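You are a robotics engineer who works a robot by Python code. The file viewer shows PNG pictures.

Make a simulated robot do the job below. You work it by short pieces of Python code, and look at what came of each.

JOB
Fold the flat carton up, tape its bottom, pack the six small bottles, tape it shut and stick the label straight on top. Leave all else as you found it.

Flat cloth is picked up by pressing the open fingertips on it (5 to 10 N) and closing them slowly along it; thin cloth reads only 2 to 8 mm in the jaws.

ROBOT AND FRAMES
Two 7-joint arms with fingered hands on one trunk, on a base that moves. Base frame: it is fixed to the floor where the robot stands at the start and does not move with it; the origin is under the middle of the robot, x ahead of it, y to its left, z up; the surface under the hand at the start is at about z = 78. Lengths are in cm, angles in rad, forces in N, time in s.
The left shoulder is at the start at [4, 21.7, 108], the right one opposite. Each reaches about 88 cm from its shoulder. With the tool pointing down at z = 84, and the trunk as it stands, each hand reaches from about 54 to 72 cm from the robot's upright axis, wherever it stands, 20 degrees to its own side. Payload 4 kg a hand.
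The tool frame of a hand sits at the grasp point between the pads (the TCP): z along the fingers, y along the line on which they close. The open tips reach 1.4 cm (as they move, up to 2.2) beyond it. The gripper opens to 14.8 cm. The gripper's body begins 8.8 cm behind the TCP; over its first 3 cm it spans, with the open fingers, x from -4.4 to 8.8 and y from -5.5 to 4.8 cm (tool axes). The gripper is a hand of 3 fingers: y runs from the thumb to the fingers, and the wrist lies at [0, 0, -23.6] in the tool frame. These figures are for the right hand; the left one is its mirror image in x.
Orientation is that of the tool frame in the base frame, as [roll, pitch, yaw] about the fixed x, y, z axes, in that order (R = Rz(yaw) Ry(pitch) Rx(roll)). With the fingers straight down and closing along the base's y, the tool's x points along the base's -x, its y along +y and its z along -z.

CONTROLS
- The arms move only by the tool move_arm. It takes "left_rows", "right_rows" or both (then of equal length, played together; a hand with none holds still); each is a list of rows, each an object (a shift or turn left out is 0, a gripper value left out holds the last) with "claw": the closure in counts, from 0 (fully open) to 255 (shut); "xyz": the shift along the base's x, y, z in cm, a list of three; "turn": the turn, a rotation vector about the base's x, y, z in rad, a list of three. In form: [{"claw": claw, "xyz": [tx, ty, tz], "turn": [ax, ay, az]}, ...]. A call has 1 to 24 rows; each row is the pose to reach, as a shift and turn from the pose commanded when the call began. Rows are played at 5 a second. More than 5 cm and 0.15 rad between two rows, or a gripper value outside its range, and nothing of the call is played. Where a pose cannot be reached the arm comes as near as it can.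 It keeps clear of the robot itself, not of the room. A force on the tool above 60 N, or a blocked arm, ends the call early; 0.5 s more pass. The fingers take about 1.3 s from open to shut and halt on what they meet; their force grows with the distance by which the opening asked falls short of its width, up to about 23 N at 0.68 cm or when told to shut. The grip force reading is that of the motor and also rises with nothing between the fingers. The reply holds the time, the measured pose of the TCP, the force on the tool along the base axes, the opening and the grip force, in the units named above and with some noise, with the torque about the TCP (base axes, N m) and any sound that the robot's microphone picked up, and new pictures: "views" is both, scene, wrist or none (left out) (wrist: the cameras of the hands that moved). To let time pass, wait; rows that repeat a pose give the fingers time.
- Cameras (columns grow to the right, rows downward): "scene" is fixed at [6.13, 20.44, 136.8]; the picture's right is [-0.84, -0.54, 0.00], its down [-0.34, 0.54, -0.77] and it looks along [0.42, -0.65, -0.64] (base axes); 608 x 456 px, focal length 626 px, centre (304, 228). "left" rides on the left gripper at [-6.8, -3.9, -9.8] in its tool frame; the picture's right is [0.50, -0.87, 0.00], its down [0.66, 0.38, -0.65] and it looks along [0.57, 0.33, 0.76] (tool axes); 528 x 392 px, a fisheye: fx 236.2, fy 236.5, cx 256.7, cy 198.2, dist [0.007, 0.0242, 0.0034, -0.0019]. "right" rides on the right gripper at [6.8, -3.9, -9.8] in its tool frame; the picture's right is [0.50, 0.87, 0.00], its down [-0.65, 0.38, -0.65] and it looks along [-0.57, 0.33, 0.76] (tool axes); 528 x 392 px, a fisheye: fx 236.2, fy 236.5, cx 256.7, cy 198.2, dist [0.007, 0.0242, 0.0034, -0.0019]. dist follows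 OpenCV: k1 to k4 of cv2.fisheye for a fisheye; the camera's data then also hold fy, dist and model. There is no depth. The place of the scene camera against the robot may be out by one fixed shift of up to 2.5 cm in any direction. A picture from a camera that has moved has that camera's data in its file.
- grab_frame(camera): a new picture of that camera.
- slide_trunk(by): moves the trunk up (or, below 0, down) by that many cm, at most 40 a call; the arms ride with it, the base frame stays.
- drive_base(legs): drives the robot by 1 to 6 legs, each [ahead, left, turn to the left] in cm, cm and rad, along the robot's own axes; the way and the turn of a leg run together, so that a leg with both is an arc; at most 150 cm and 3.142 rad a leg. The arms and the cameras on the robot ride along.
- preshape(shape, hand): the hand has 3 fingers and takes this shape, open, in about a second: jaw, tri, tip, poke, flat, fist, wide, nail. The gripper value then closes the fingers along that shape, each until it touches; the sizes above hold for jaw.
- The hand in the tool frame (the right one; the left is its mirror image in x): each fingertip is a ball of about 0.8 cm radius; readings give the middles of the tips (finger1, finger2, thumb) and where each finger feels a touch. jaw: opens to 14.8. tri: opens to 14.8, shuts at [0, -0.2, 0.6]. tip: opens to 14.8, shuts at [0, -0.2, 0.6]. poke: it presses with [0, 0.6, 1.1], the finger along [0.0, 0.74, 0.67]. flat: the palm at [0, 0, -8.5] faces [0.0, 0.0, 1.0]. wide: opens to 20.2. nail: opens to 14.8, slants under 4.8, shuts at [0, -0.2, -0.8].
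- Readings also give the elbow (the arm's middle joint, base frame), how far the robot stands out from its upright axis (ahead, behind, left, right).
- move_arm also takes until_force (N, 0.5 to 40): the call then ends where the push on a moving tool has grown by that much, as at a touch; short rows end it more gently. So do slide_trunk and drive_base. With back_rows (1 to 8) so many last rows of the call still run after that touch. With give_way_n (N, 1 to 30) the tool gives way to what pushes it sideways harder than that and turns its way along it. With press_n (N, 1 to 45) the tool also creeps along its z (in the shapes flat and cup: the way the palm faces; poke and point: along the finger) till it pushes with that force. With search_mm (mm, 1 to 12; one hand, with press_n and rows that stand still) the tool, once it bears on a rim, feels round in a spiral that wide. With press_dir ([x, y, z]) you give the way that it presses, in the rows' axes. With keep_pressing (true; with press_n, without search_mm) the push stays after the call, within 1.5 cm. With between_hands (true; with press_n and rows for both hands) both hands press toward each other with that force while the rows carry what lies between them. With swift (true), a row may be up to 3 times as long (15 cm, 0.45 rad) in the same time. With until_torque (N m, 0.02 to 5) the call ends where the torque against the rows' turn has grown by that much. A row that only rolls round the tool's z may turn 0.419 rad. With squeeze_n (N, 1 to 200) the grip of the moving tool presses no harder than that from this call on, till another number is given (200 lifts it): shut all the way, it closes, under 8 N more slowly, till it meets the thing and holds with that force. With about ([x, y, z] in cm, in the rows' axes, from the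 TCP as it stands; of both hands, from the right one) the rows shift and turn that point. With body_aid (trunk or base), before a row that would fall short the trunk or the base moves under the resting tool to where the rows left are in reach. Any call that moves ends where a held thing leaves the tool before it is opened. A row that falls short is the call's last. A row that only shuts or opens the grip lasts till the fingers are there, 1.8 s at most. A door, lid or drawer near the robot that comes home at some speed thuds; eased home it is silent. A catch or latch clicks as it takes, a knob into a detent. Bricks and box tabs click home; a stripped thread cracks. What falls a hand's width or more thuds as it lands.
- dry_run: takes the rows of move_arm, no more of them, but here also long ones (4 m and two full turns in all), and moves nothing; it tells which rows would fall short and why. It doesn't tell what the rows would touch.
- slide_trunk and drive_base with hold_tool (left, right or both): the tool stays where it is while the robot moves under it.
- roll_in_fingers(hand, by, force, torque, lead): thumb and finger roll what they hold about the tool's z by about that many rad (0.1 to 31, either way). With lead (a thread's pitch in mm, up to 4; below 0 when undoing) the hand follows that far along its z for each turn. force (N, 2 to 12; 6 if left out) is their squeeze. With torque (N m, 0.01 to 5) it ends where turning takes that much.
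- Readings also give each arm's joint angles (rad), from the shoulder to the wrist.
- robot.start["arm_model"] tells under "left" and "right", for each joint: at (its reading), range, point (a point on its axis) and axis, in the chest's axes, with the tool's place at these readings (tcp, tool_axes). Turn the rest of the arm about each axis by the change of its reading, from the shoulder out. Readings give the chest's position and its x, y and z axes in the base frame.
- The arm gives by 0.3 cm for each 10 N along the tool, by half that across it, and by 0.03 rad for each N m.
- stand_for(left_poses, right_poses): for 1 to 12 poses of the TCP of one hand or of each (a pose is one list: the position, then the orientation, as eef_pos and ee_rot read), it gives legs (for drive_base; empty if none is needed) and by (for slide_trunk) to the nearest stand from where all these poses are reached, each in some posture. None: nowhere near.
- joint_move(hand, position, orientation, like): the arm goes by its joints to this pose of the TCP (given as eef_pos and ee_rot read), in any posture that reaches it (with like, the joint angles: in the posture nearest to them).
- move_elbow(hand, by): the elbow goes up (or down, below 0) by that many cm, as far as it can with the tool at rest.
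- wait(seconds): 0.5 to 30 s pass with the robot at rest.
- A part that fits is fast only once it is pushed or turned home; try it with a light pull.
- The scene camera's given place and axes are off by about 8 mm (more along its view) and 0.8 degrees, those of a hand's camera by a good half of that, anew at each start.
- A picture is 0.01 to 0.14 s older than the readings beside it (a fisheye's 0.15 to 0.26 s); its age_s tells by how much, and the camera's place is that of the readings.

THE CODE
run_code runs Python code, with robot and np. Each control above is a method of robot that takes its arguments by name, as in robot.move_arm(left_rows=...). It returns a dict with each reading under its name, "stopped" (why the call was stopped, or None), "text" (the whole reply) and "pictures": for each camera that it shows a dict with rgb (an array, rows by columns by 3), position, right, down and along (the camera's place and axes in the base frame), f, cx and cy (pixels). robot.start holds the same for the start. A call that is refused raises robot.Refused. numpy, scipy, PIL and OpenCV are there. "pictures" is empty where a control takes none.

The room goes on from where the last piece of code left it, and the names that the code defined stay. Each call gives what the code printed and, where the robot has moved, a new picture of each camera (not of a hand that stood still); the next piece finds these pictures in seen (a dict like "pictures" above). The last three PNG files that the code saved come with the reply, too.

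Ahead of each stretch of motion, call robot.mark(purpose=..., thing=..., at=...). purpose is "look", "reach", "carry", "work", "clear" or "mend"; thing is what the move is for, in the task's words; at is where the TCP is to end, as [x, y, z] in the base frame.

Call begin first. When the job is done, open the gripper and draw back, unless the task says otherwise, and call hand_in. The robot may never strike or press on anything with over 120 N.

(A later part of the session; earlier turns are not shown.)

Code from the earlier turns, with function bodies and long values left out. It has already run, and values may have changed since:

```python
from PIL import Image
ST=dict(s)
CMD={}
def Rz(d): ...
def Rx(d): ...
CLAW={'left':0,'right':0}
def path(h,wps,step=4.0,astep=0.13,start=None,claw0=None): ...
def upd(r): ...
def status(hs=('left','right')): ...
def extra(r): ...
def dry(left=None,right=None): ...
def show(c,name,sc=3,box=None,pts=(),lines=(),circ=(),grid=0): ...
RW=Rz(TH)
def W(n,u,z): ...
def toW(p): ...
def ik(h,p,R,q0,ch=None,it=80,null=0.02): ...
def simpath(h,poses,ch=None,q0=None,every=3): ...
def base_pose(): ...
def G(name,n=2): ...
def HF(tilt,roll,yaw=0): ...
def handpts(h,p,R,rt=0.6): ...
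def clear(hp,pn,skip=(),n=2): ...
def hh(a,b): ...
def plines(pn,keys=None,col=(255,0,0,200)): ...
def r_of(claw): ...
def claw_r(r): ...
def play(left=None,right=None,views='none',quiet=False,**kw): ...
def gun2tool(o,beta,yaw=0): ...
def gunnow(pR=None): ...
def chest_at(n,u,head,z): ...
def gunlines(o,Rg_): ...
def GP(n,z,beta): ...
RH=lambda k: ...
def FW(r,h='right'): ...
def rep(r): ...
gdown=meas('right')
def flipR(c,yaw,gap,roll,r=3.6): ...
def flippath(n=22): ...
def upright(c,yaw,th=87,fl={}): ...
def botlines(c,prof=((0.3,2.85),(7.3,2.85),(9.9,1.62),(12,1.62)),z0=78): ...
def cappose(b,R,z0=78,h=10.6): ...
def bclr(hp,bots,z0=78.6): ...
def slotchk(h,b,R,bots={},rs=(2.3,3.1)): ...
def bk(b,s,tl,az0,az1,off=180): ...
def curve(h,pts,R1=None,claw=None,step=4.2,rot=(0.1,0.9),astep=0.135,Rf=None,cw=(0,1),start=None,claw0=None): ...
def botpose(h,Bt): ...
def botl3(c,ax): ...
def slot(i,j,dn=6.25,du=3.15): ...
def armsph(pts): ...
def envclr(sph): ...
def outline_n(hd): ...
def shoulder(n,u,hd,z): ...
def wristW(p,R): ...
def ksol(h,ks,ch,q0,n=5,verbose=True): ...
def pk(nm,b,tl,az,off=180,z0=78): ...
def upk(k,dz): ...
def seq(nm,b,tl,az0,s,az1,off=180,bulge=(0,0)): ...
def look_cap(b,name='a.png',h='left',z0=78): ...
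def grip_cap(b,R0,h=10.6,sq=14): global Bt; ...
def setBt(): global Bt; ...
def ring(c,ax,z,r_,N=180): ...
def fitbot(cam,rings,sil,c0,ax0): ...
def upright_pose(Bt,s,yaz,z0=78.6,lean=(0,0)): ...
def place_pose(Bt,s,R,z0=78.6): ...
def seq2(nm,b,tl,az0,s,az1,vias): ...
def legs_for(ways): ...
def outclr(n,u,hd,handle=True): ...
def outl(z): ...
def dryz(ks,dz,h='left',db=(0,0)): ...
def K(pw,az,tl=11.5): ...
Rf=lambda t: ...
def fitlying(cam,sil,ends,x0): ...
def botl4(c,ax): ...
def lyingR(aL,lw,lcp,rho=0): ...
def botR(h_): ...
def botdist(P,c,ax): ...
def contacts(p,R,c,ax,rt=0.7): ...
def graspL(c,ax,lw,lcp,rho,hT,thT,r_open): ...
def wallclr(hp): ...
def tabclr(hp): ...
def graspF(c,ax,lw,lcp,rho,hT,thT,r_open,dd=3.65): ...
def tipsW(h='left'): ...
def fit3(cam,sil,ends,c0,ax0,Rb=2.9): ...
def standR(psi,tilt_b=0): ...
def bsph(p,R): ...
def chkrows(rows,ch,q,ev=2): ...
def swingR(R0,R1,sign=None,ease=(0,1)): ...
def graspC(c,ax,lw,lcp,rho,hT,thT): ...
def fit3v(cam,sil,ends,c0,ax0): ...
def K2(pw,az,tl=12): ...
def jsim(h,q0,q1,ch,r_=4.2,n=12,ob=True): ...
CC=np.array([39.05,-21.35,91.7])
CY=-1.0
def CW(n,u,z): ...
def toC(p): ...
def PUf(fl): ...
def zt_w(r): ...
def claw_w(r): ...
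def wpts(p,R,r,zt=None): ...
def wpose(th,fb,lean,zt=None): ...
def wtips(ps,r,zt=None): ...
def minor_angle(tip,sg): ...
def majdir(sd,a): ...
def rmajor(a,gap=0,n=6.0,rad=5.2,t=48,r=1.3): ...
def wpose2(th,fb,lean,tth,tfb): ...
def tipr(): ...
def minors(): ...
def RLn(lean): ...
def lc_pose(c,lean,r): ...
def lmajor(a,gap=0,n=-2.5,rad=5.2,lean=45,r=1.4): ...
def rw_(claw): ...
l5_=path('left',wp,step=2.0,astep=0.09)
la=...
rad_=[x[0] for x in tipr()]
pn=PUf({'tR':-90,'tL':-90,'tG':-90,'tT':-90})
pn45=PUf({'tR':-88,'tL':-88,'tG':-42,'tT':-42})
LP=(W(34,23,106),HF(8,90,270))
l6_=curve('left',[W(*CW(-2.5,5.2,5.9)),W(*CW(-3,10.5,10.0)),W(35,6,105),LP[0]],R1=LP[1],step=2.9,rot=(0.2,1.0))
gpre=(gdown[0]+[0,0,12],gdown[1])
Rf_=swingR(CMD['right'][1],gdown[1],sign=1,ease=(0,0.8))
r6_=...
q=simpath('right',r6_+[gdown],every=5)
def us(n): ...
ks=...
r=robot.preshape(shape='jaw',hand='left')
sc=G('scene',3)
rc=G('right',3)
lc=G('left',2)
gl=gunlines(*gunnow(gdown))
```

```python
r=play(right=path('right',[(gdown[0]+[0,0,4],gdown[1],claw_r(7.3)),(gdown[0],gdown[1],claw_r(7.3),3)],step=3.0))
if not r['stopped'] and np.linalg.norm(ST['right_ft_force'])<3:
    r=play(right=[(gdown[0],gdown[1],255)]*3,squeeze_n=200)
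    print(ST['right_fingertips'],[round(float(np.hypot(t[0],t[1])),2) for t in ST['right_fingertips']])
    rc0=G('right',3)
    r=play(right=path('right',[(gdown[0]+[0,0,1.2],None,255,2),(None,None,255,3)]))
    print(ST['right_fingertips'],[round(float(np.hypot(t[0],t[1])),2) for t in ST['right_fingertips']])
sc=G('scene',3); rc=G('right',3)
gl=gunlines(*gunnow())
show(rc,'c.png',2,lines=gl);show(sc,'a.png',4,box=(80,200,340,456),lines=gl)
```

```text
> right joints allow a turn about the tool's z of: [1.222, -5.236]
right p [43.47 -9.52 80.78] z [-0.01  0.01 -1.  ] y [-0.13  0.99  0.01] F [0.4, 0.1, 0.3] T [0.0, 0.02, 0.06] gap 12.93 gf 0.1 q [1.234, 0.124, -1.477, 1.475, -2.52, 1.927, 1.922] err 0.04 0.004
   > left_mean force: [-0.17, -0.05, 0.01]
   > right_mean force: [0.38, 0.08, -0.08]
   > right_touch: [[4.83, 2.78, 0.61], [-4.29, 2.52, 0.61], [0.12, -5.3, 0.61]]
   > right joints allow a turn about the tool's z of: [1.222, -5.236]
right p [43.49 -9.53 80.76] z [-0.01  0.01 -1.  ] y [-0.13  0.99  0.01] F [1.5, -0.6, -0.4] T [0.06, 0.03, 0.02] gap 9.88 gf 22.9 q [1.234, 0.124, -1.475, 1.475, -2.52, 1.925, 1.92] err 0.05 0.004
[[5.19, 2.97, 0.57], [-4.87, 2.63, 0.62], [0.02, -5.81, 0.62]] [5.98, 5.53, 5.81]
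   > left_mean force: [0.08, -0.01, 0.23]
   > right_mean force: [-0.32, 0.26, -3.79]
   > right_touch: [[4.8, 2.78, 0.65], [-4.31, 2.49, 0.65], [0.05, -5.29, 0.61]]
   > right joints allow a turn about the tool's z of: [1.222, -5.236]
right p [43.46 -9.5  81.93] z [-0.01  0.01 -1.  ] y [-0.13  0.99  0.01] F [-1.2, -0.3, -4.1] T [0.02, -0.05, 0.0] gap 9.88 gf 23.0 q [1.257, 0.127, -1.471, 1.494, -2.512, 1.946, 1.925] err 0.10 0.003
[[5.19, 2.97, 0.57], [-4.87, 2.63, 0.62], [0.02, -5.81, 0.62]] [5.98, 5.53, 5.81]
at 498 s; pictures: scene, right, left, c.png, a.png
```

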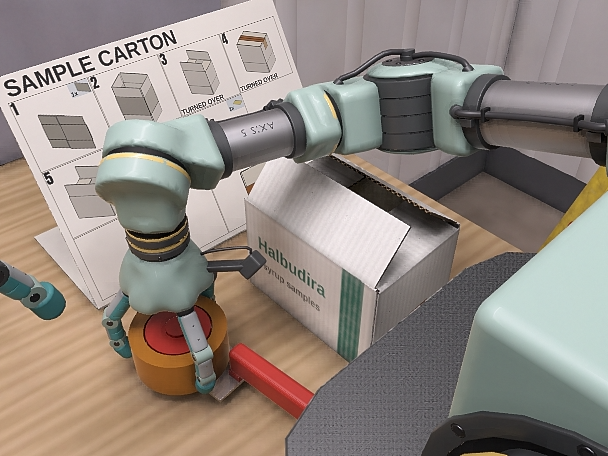

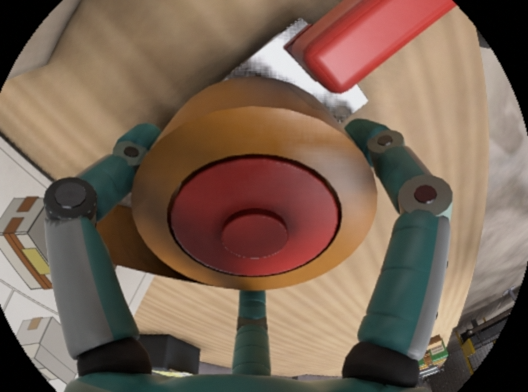

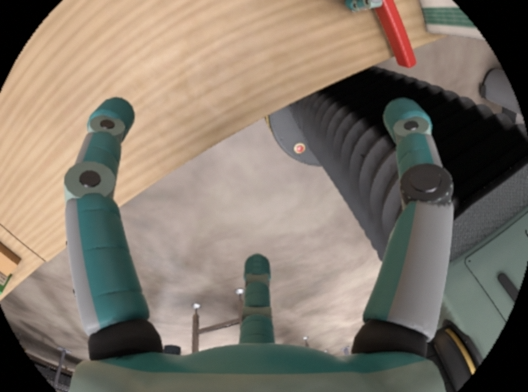

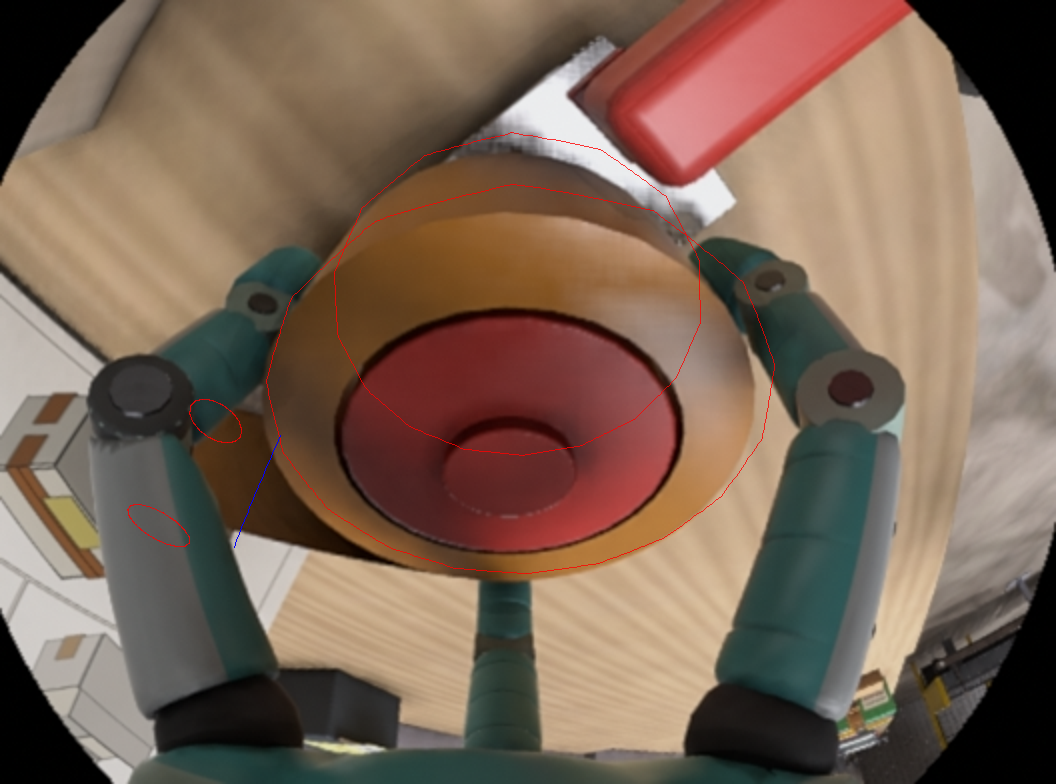

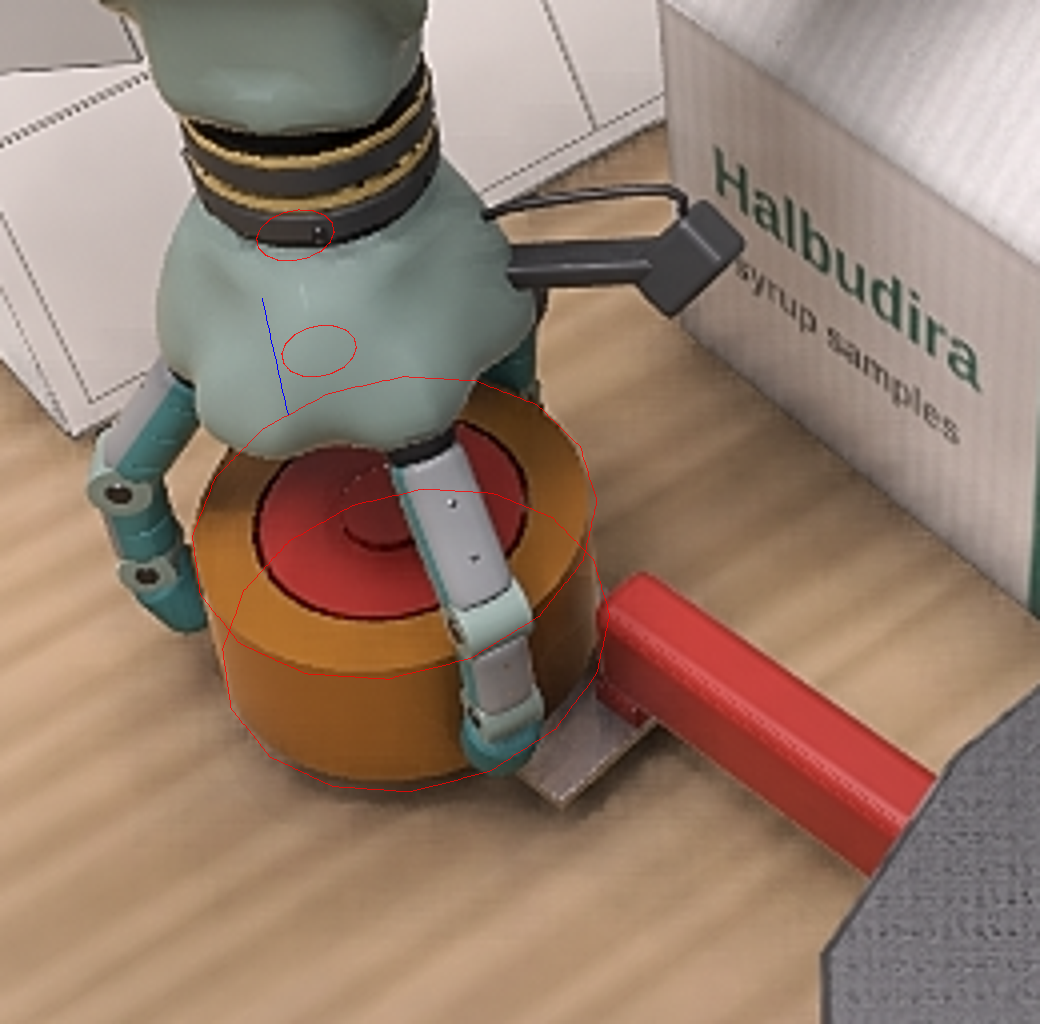

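```python
HASGUN=True
cands=[]
for k,v in list(globals().items()):
    if isinstance(v,dict) and 'rgb' in v and getattr(v['rgb'],'shape',None)==(392,528,3):
        a=v['rgb'][150:290,140:380].astype(float).ravel(); b=rc['rgb'][150:290,140:380].astype(float).ravel()
        cands.append((round(float(np.corrcoef(a,b)[0,1]),2),k))
cands.sort(reverse=True); print(cands[:14])
ks_=[k for c,k in cands if k not in('rc','rc0')][:3]
I=Image.new('RGB',(1056,784))
for i,k in enumerate(['rc']+ks_): I.paste(Image.fromarray(globals()[k]['rgb']),((i%2)*528,(i//2)*392))
I.save('a.png'); print(ks_)
```

```text
[(1.0, 'rc'), (0.99, 'rc0'), (0.81, 'pre'), (0.45, 'l1'), (0.4, 'g2r'), (0.36, 'l2'), (0.32, 'l29'), (0.27, 'cr'), (0.26, 'l8'), (0.25, 'l4'), (0.21, 'cr_'), (0.2, 'l12'), (0.19, 'l24'), (0.18, 'g3r')]
['pre', 'l1', 'g2r']
at 498 s; pictures: a.png
```

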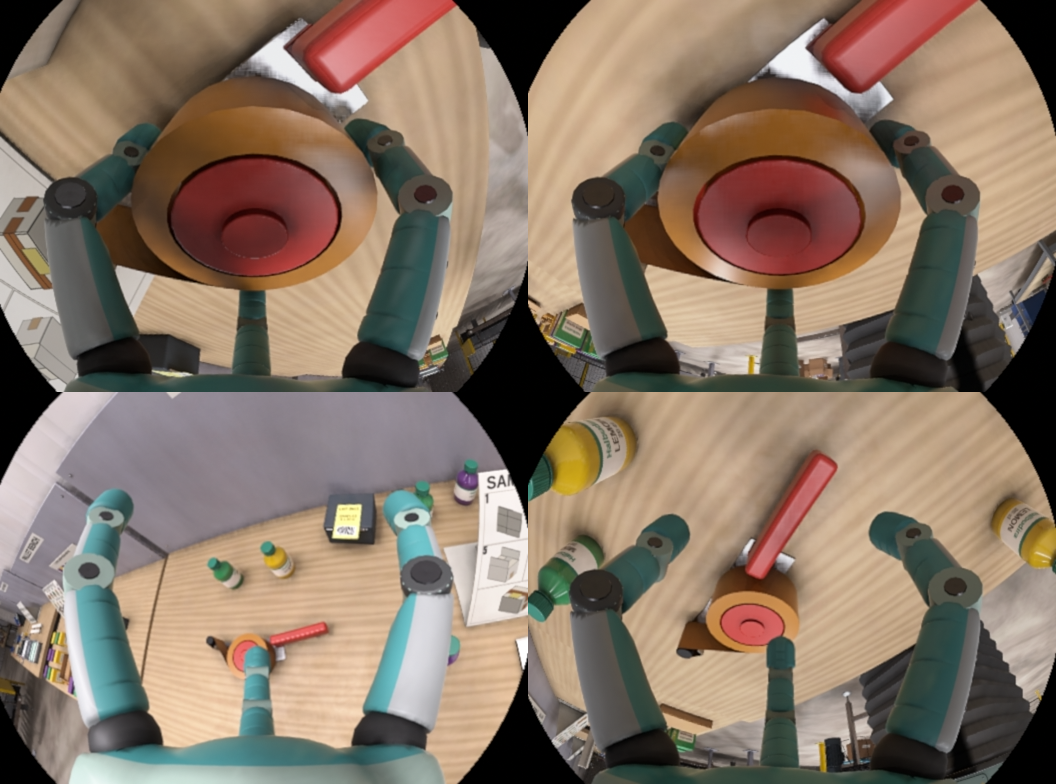

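```python
pnO=PUf({'tR':-88,'tL':-88,'tG':-49,'tT':-42})
G0=GP(52.6,87.2,2)
Rf_=swingR(CMD['right'][1],G0[1],ease=(0.0,1.0))
r7_=curve('right',[W(45,0.3,92),W(47.5,-3,104),W(52.5,-11,111),W(57,-19,110),W(58.3,-21.4,104),G0[0]],Rf=Rf_,step=3.2,rot=(0.13,0.8),astep=0.14)
def close3(aL,aR,radL,radR,gap=0,n=34.8,dz=0):
    P=[]
    for sd,a,rad in (('T',aL,radL),('G',aR,radR)):
        h,e,nr=majdir(sd,a); P.append(h+e*rad+nr*(1.05+gap))
    d=P[0]-P[1]; r=np.linalg.norm(d)/1.5; roll=np.degrees(np.arctan2(d[2],d[1]))
    R=RW@Rz(CY)@Rx(roll)@RW.T@HF(0,90); c=P[1]+d*2/3+[n-CC[0],0,dz]
    return (W(*CW(*c))-R[:,2]*0.6,R,claw_r(r))
C0=close3(42,49,5.9,5.6,gap=0.8); print(toW(C0[0]),r_of(C0[2]))
l7_=[(CMD['left'][0],CMD['left'][1],0)]*8+curve('left',[W(34.5,0,107),W(34.8,-15,104.5),C0[0]+[0,0,3],C0[0]],R1=C0[1],claw=C0[2],step=2.9,rot=(0,0.8))
print(len(r7_),len(l7_))
qR=np.array(ST['right_joint angles']); qL=np.array(ST['left_joint angles'])
for i in range(max(len(r7_),len(l7_))):
    q=r7_[min(i,len(r7_)-1)]; l=l7_[min(i,len(l7_)-1)]
    qR,ep,er,pR_=ik('right',q[0],q[1],qR); qL,ep2,er2,pL_=ik('left',l[0],l[1],qL)
    if i%2==0 or i>=len(l7_)-1:
        hr=RH(q); hl=handpts('left',l[0],l[1],r_of(l[2])); o,Rg_=gunnow(q[:2])
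        print(i,toW(q[0]).round(0),'roller',o.round(0),clear(hr,pnO,n=1),clear(hl,pnO,n=1),hh(hl+armsph(pL_),hr+armsph(pR_)),envclr(hr),'hn %.0f'%min(c[0] for c,r_,n_ in hr))
dry(left=l7_,right=r7_)
```

```text
tilt 90 roll 96
[ 34.83 -19.56  98.04] 6.140570965442243
25 25
0 [45.  0. 84.] roller [56. -4. 84.] [(6.4, 'cam', 'T')] [(31.0, 'th2', 'T')] (10.7, 'th2', 'wrist') (2.8, 'roller', 'board') hn 27
2 [45.  0. 89.] roller [56. -4. 89.] [(7.1, 'handle', 'R')] [(31.0, 'th2', 'T')] (11.7, 'th2', 'wrist') (4.9, 'roller', 'board') hn 27
4 [45.  0. 93.] roller [55. -6. 93.] [(7.0, 'roller', 'L')] [(31.0, 'th2', 'T')] (14.6, 'th2', 'fa0') (7.1, 'roller', 'board') hn 27
6 [46. -1. 98.] roller [55. -8. 95.] [(5.3, 'roller', 'T')] [(31.0, 'th2', 'T')] (13.8, 'th2', 'roll') (9.1, 'roller', 'board') hn 28
8 [ 47.  -2. 102.] roller [ 54. -11.  97.] [(4.7, 'roller', 'T')] [(28.8, 'th2', 'T')] (8.1, 'th2', 'handle') (10.8, 'roller', 'board') hn 29
10 [ 48.  -4. 106.] roller [ 53. -13.  99.] [(4.0, 'roller', 'tT')] [(24.4, 'th2', 'T')] (3.5, 'th1', 'handle') (12.1, 'roller', 'board') hn 32
12 [ 50.  -7. 109.] roller [ 53. -14. 100.] [(3.3, 'roller', 'tT')] [(20.3, 'th2', 'T')] (3.2, 'palm', 'handle') (13.1, 'roller', 'board') hn 36
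14 [ 52. -10. 111.] roller [ 52. -16. 100.] [(2.3, 'roller', 'tT')] [(16.2, 'th2', 'tT')] (2.7, 'cam', 'handle') (13.5, 'roller', 'board') hn 41
16 [ 54. -14. 111.] roller [ 52. -18. 100.] [(1.1, 'roller', 'tT')] [(12.1, 'th2', 'tT')] (5.5, 'cam', 'handle') (12.9, 'fb2', 'board') hn 46
18 [ 57. -18. 110.] roller [ 52. -20.  99.] [(0.7, 'roller', 'tT')] [(8.2, 'th2', 'tT')] (9.0, 'cam', 'handle') (10.6, 'fb1', 'board') hn 50
20 [ 58. -21. 107.] roller [ 52. -21.  96.] [(0.6, 'roller', 'tG')] [(5.7, 'th2', 'tT')] (9.9, 'cam', 'handle') (7.8, 'fb0', 'board') hn 52
22 [ 58. -21. 102.] roller [ 53. -22.  92.] [(0.1, 'roller', 'L')] [(4.3, 'th2', 'tG')] (8.7, 'th1', 'elbow') (5.4, 'fb0', 'board') hn 52
24 [ 58. -21.  98.] roller [ 53. -22.  87.] [(-0.0, 'roller', 'L')] [(0.7, 'fa2', 'tT')] (5.0, 'th0', 'elbow') (3.3, 'fb0', 'board') hn 52
every row is in reach
left fingertips at the last pose, as now bent (base frame): [[37.5, -24.6, 97.7], [23.7, -21.2, 97.7], [27.6, -34.9, 96.9]]
right fingertips at the last pose, as now bent (base frame): [[53.5, -33.6, 103.5], [55.8, -34.1, 93.8], [46.6, -31.9, 96.2]]
at 498 s; pictures: scene
```

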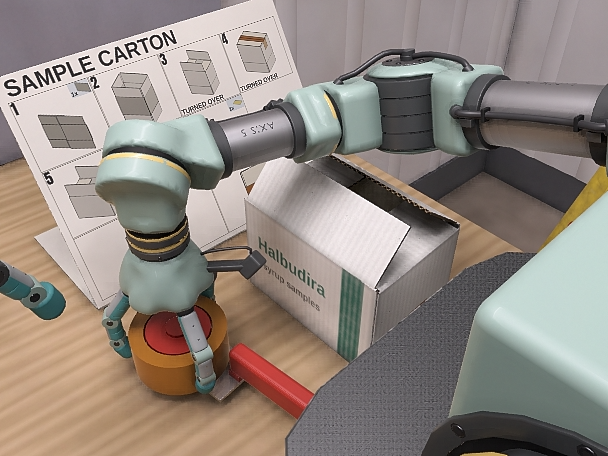

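```python
G0=GP(52.8,87.2,2); Rf_=swingR(CMD['right'][1],G0[1],ease=(0.0,1.0))
r7_=curve('right',[W(45.3,0.3,92),W(48.5,-3,104.5),W(54,-11,111.5),W(58.3,-19,110.5),W(59.0,-21.4,104),G0[0]],Rf=Rf_,step=3.2,rot=(0.13,0.8),astep=0.14)
l7_=[(CMD['left'][0],CMD['left'][1],0)]*13+curve('left',[W(34.5,0,107),W(34.8,-15,104.5),C0[0]+[0,0,3],C0[0]],R1=C0[1],claw=C0[2],step=3.1,rot=(0,0.8))
w1=w2=w3=(99,)
for i in range(max(len(r7_),len(l7_))):
    q=r7_[min(i,len(r7_)-1)]; l=l7_[min(i,len(l7_)-1)]; hr=RH(q); hl=handpts('left',l[0],l[1],r_of(l[2]))
    w1=min(w1,clear(hr,pnO,n=1)[0]); w2=min(w2,hh(hl,hr)); w3=min(w3,envclr(hr))
print(len(r7_),len(l7_),w1,w2,w3)
robot.mark(purpose='carry',thing='tape gun, to the far wall of the carton',at=[float(x) for x in G0[0]])
r=play(left=l7_,right=r7_); rep(r); print(toW(np.array(ST['right_elbow'])),toW(np.array(ST['left_elbow'])))
sc=G('scene',3); rc=G('right',3); lc=G('left',3)
gl=gunlines(*gunnow())
show(rc,'c.png',2,lines=gl+plines(pnO,['L','tG','G']));show(sc,'a.png',2,lines=gl+plines(pnO,['tT','tG'])); show(lc,'b.png',2,lines=gl+plines(pnO,['tT','tG']))
```

```text
tilt 90 roll 96
25 29 (0.2, 'roller', 'L') (9.5, 'cam', 'handle') (2.8, 'roller', 'board')
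   > right_touch: [[4.79, 2.81, 0.57], [-4.33, 2.6, 0.62], [0.07, -5.37, 0.57]]
   > left joints allow a turn about the tool's z of: [2.094, -4.363]
   > right joints allow a turn about the tool's z of: [0.873, -5.585]
   > right_touch: [[4.82, 2.77, 0.62], [-4.25, 2.59, 0.6], [0.12, -5.28, 0.64]]
   > left joints allow a turn about the tool's z of: [2.443, -4.014]
   > right joints allow a turn about the tool's z of: [1.047, -5.061]
left p [ 29.55 -26.91  98.04] z [ 0.01  0.06 -1.  ] y [0.24 0.97 0.06] F [0.2, 0.0, 0.0] T [0.03, 0.02, -0.01] gap 10.38 gf 0.1 q [1.573, -0.244, -1.415, 1.466, -2.377, 2.229, -0.675] err 0.02 0.003
right p [ 52.42 -34.18  97.79] z [0.24 0.97 0.  ] y [ 0.94 -0.23  0.26] F [0.0, 0.3, -3.9] T [0.01, -0.05, 0.01] gap 9.82 gf 23.1 q [1.042, 0.403, -0.347, 0.492, -1.848, 2.19, 2.049] err 0.46 0.007
roller [ 53.2  -21.72  87.19] beta 1.9 Fr [-0.1  0.3  0. ] Tr [ 0.02 -0.05  0.01] Fl [0.2 0.  0. ] gf 23.1 None
[ 30.97 -38.11 102.34] [ 35.02   7.06 117.55]
at 506 s; pictures: scene, right, left, c.png, a.png, b.png
```

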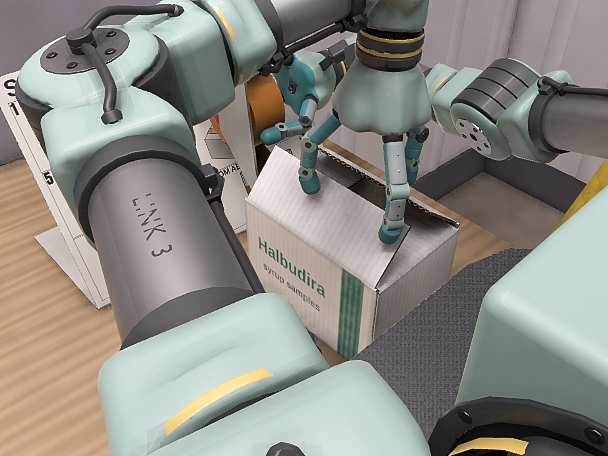

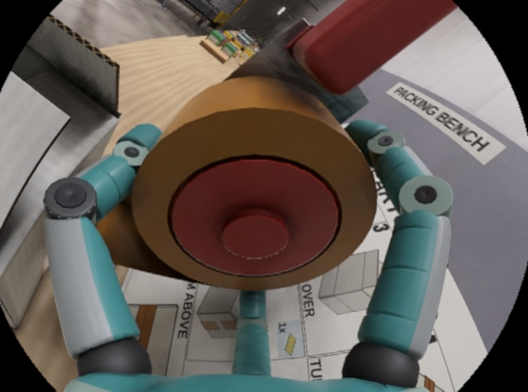

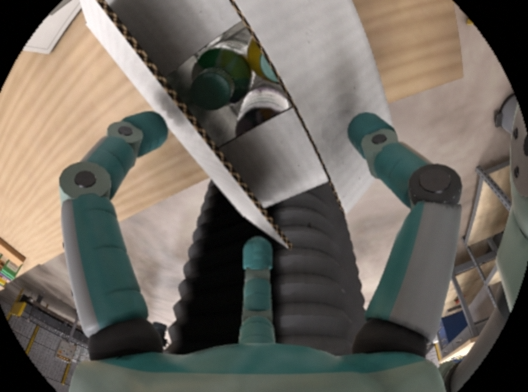

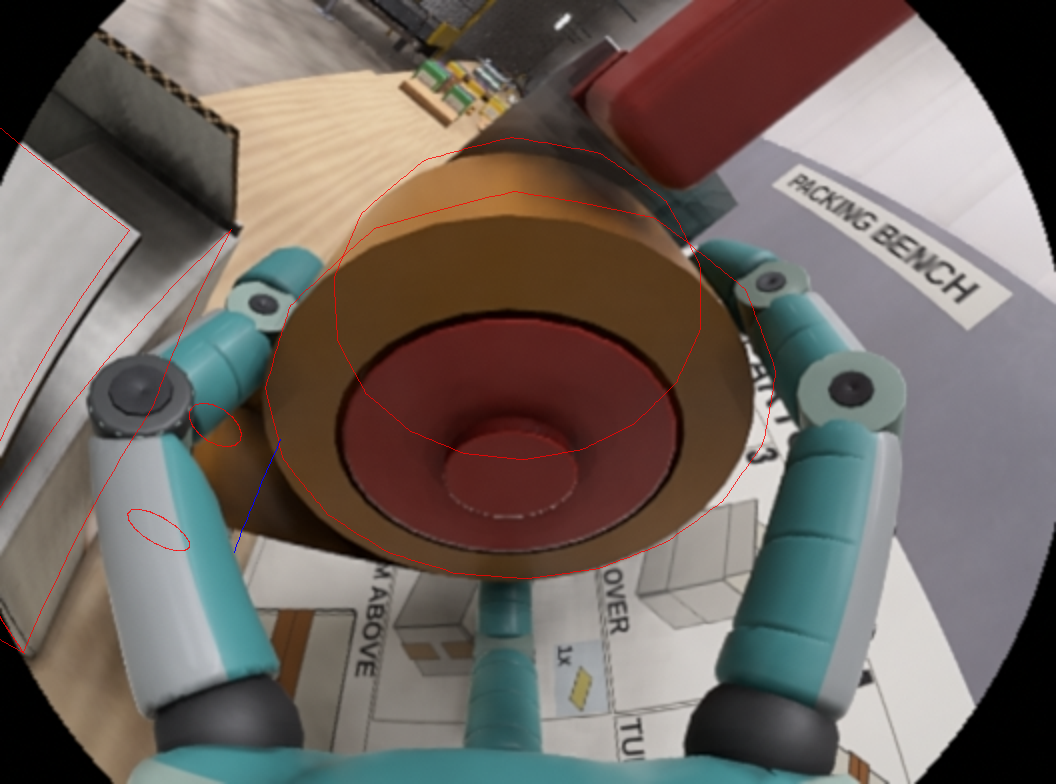

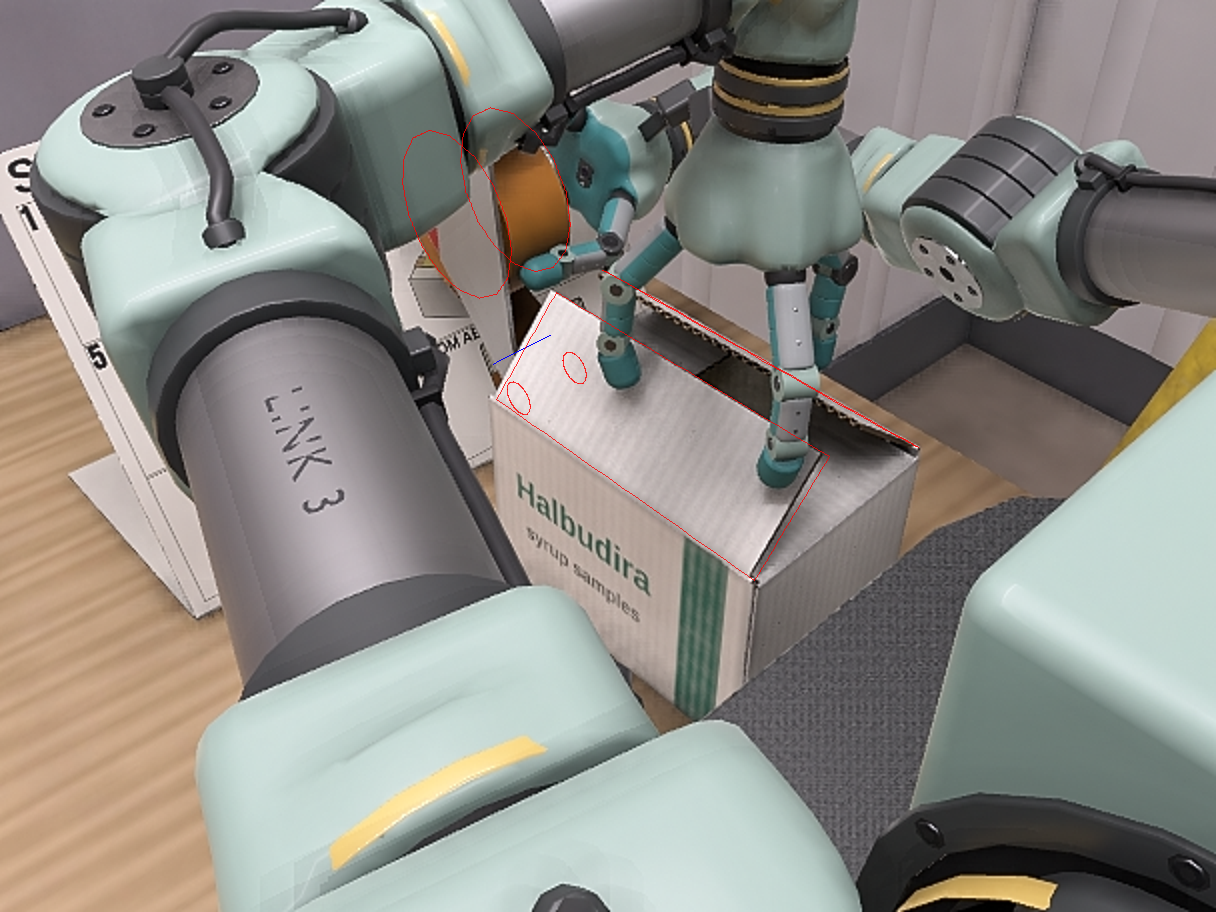

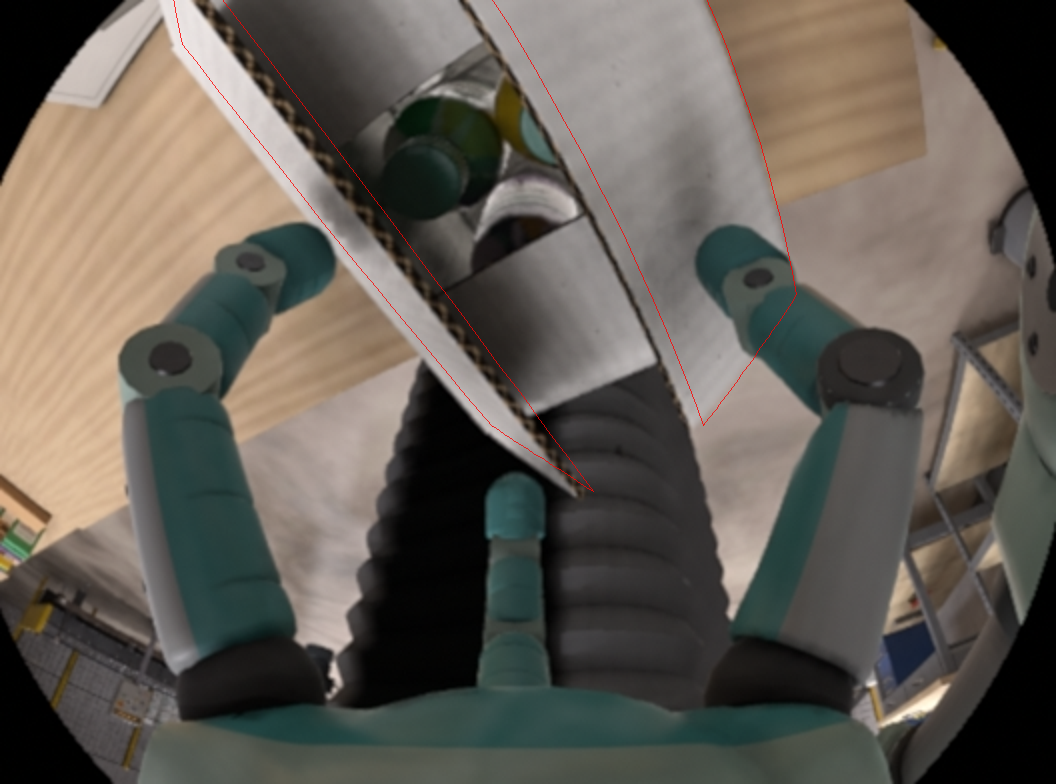

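```python
cl=[close3(42,50,5.9,5.6,gap=0.1)]+[close3(42+48*t,50+40*t,5.9-1.0*t,5.6-0.7*t,dz=-0.45*t**2) for t in np.linspace(0.1,1,10)]
print([round(r_of(c[2]),1) for c in cl])
robot.mark(purpose='work',thing='long top flaps of the carton, held shut',at=[float(x) for x in cl[-1][0]])
r=play(left=cl+cl[-1:]*2,squeeze_n=200); print(FW(r,'left'),tipr(),[toC(t).round(2) for t in tipsW('left')])
sc=G('scene',3); rc=G('right',3); lc=G('left',3); pnC=PUf({'tR':-90,'tL':-90,'tG':-90,'tT':-90})
gl=gunlines(*gunnow())
show(rc,'c.png',2,lines=gl+plines(pnC,['L','tG','tT']));show(sc,'a.png',3,box=(180,40,520,360),lines=gl+plines(pnC,['tT','tG'])); show(lc,'b.png',2,lines=gl+plines(pnC,['tT','tG']))
```

```text
[np.float64(5.4), np.float64(5.0), np.float64(4.6), np.float64(4.3), np.float64(4.0), np.float64(3.8), np.float64(3.6), np.float64(3.5), np.float64(3.4), np.float64(3.3), np.float64(3.3)]
   > left_mean force: [-0.28, -0.61, 7.21]
   > left_touch: [-, -, [-0.05, -1.34, 0.81]]
   > right_mean force: [0.0, 0.08, -4.07]
   > right_touch: [[4.8, 2.84, 0.56], [-4.33, 2.6, 0.57], [0.08, -5.35, 0.56]]
   > left joints allow a turn about the tool's z of: [2.618, -3.84]
left p [ 29.51 -27.82  93.38] z [ 0.  0. -1.] y [0.24 0.97 0.  ] F [-0.3, -0.8, 5.0] T [-0.07, 0.0, 0.02] gap 3.38 gf 13.9 q [1.452, -0.23, -1.424, 1.496, -2.456, 2.154, -0.632] err 0.27 0.002
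[-0.1 -0.7  7.2] [(0.71, -0.4), (0.83, -0.42), (1.41, 0.05)] [array([-3.43,  1.15,  2.08]), array([-4.79,  1.18,  2.1 ]), array([-4.06, -0.6 ,  1.63])]
at 510 s; pictures: scene, left, c.png, a.png, b.png
```

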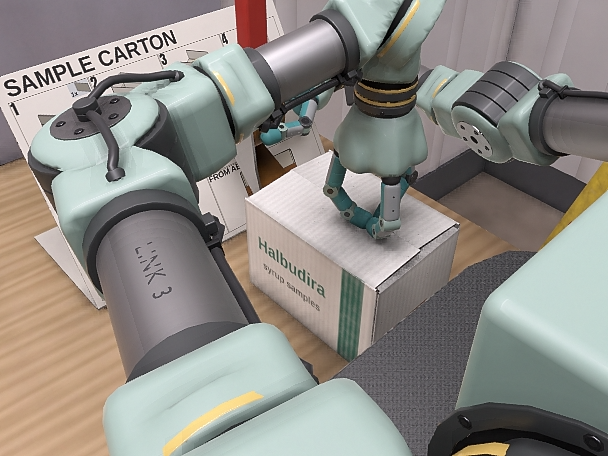

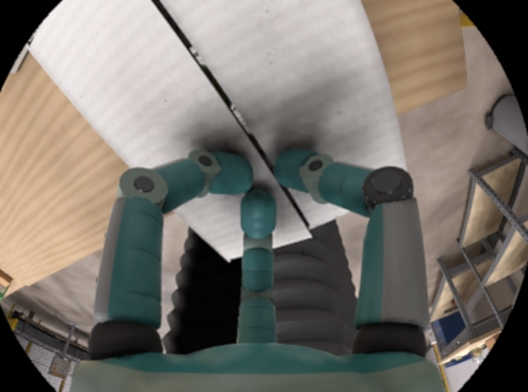

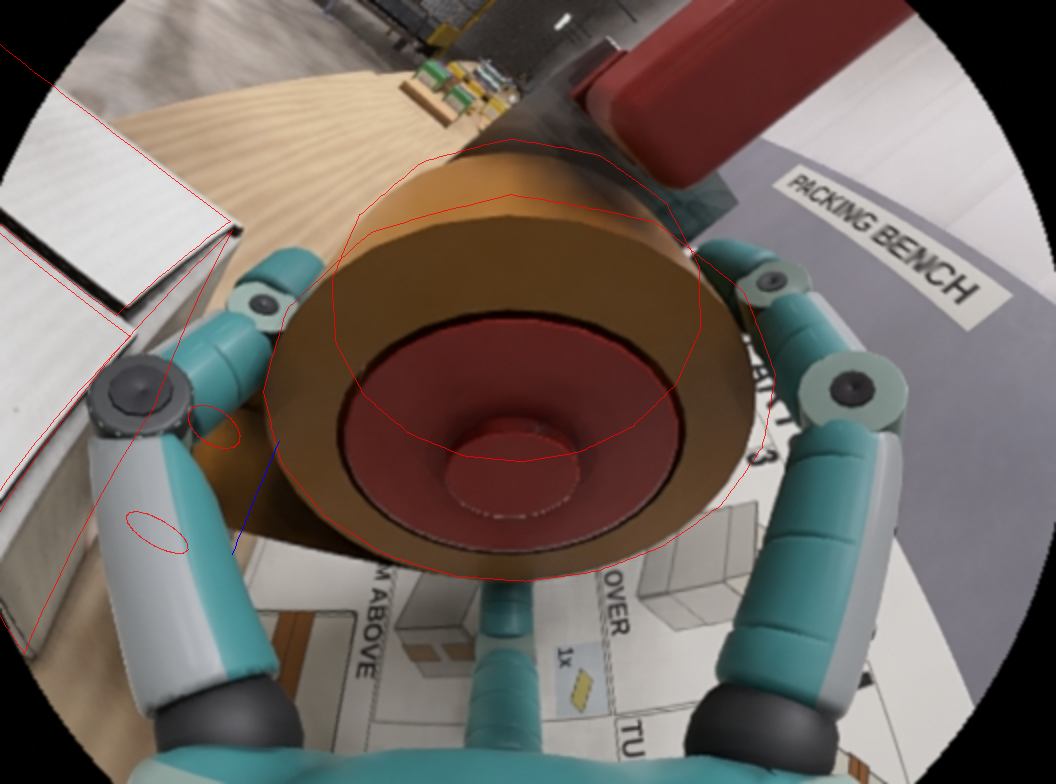

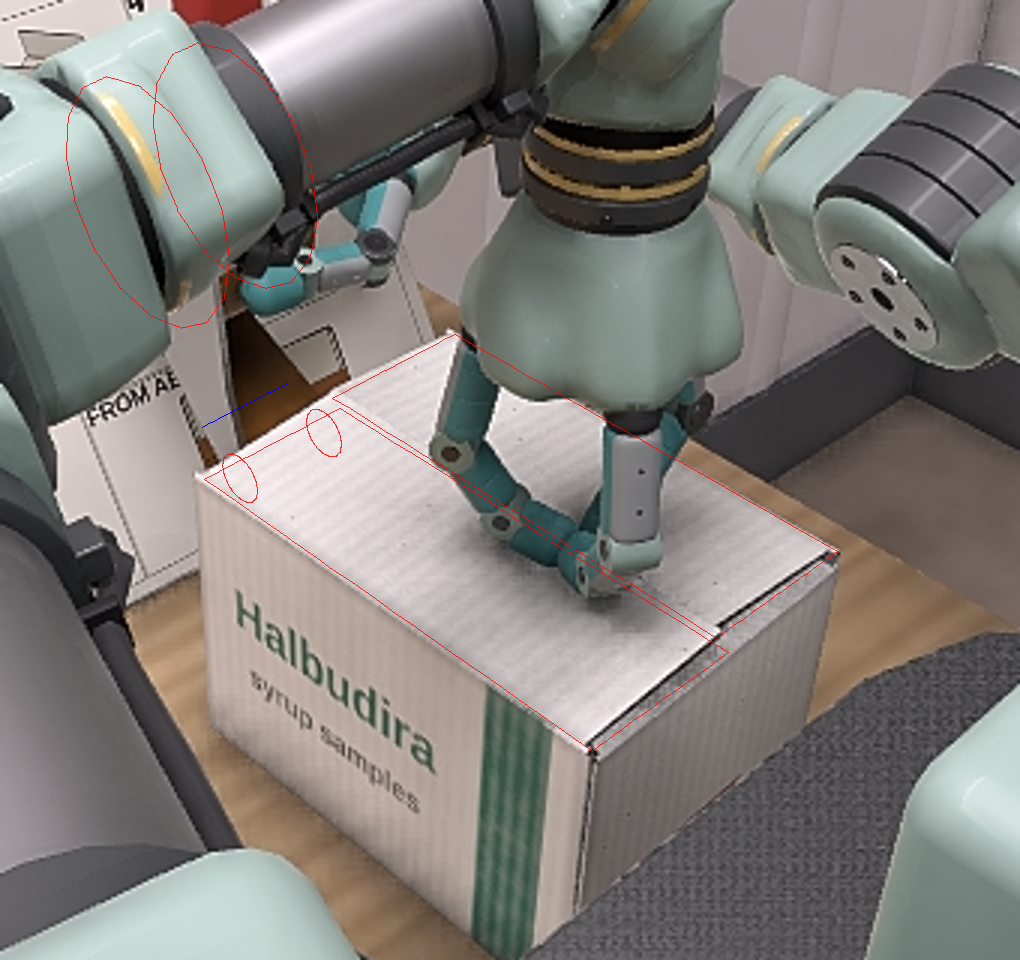

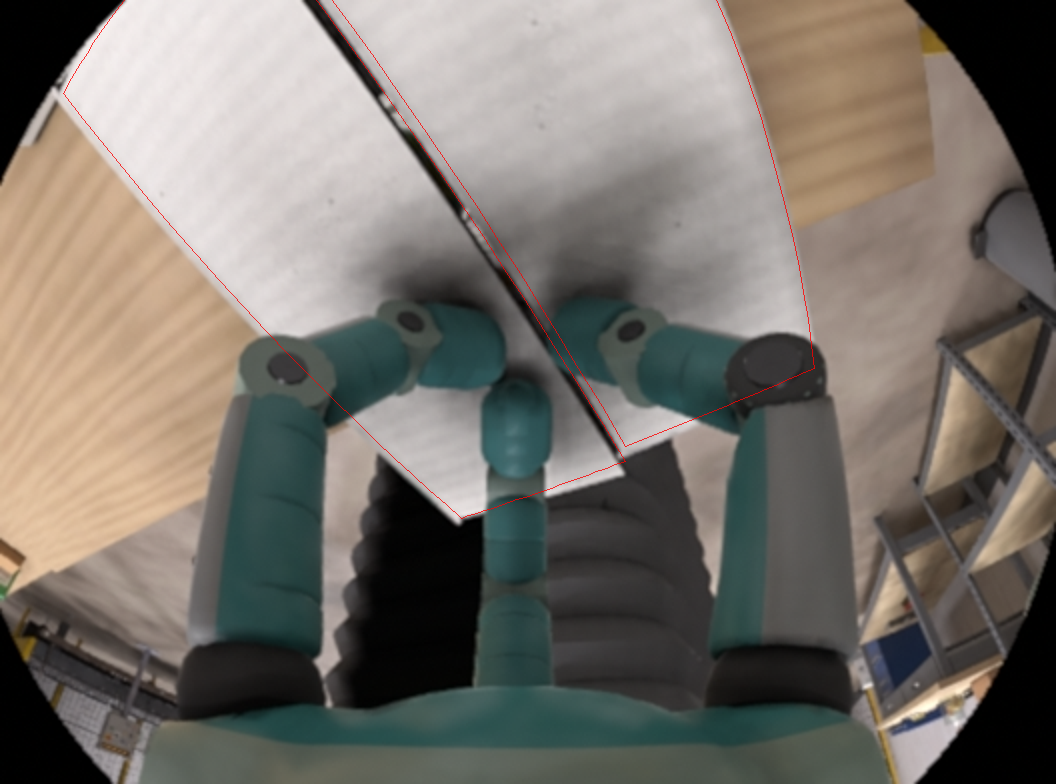

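```python
p,R=CMD['left']
r=play(left=[(p,R,claw_r(3.8))]*4); print(FW(r,'left'),tipr(),[toC(t).round(2) for t in tipsW('left')])
sc=G('scene',3); rc=G('right',3); lc=G('left',3)
show(rc,'c.png',4,box=(0,40,200,340),lines=plines(pnC,['L','tG','tT']));show(sc,'a.png',3,box=(180,40,520,360),lines=gl+plines(pnC,['tT','tG'])); show(lc,'b.png',2,lines=gl+plines(pnC,['tT','tG']))
```

```text
> left_mean force: [0.14, 0.98, 7.51]
   > left_touch: [[-2.84, 1.44, 1.42], [2.87, 1.42, 1.36], [0.05, -3.43, 1.31]]
   > right_mean force: [0.07, -0.18, -4.07]
   > right_touch: [[4.81, 2.88, 0.63], [-4.29, 2.59, 0.57], [0.11, -5.39, 0.57]]
   > left joints allow a turn about the tool's z of: [2.618, -3.84]
left p [ 29.45 -27.85  93.67] z [ 0. -0. -1.] y [0.24 0.97 0.  ] F [-0.2, 1.1, 8.9] T [-0.09, 0.02, 0.01] gap 5.55 gf 0.6 q [1.457, -0.232, -1.421, 1.494, -2.454, 2.155, -0.632] err 0.50 0.002
[-0.1  1.   7.5] [(3.28, 0.56), (3.34, 0.39), (3.23, 0.47)] [array([-1.26,  2.4 ,  1.42]), array([-7.03,  2.38,  1.57]), array([-4.12, -2.46,  1.5 ])]
at 512 s; pictures: scene, left, c.png, a.png, b.png
```

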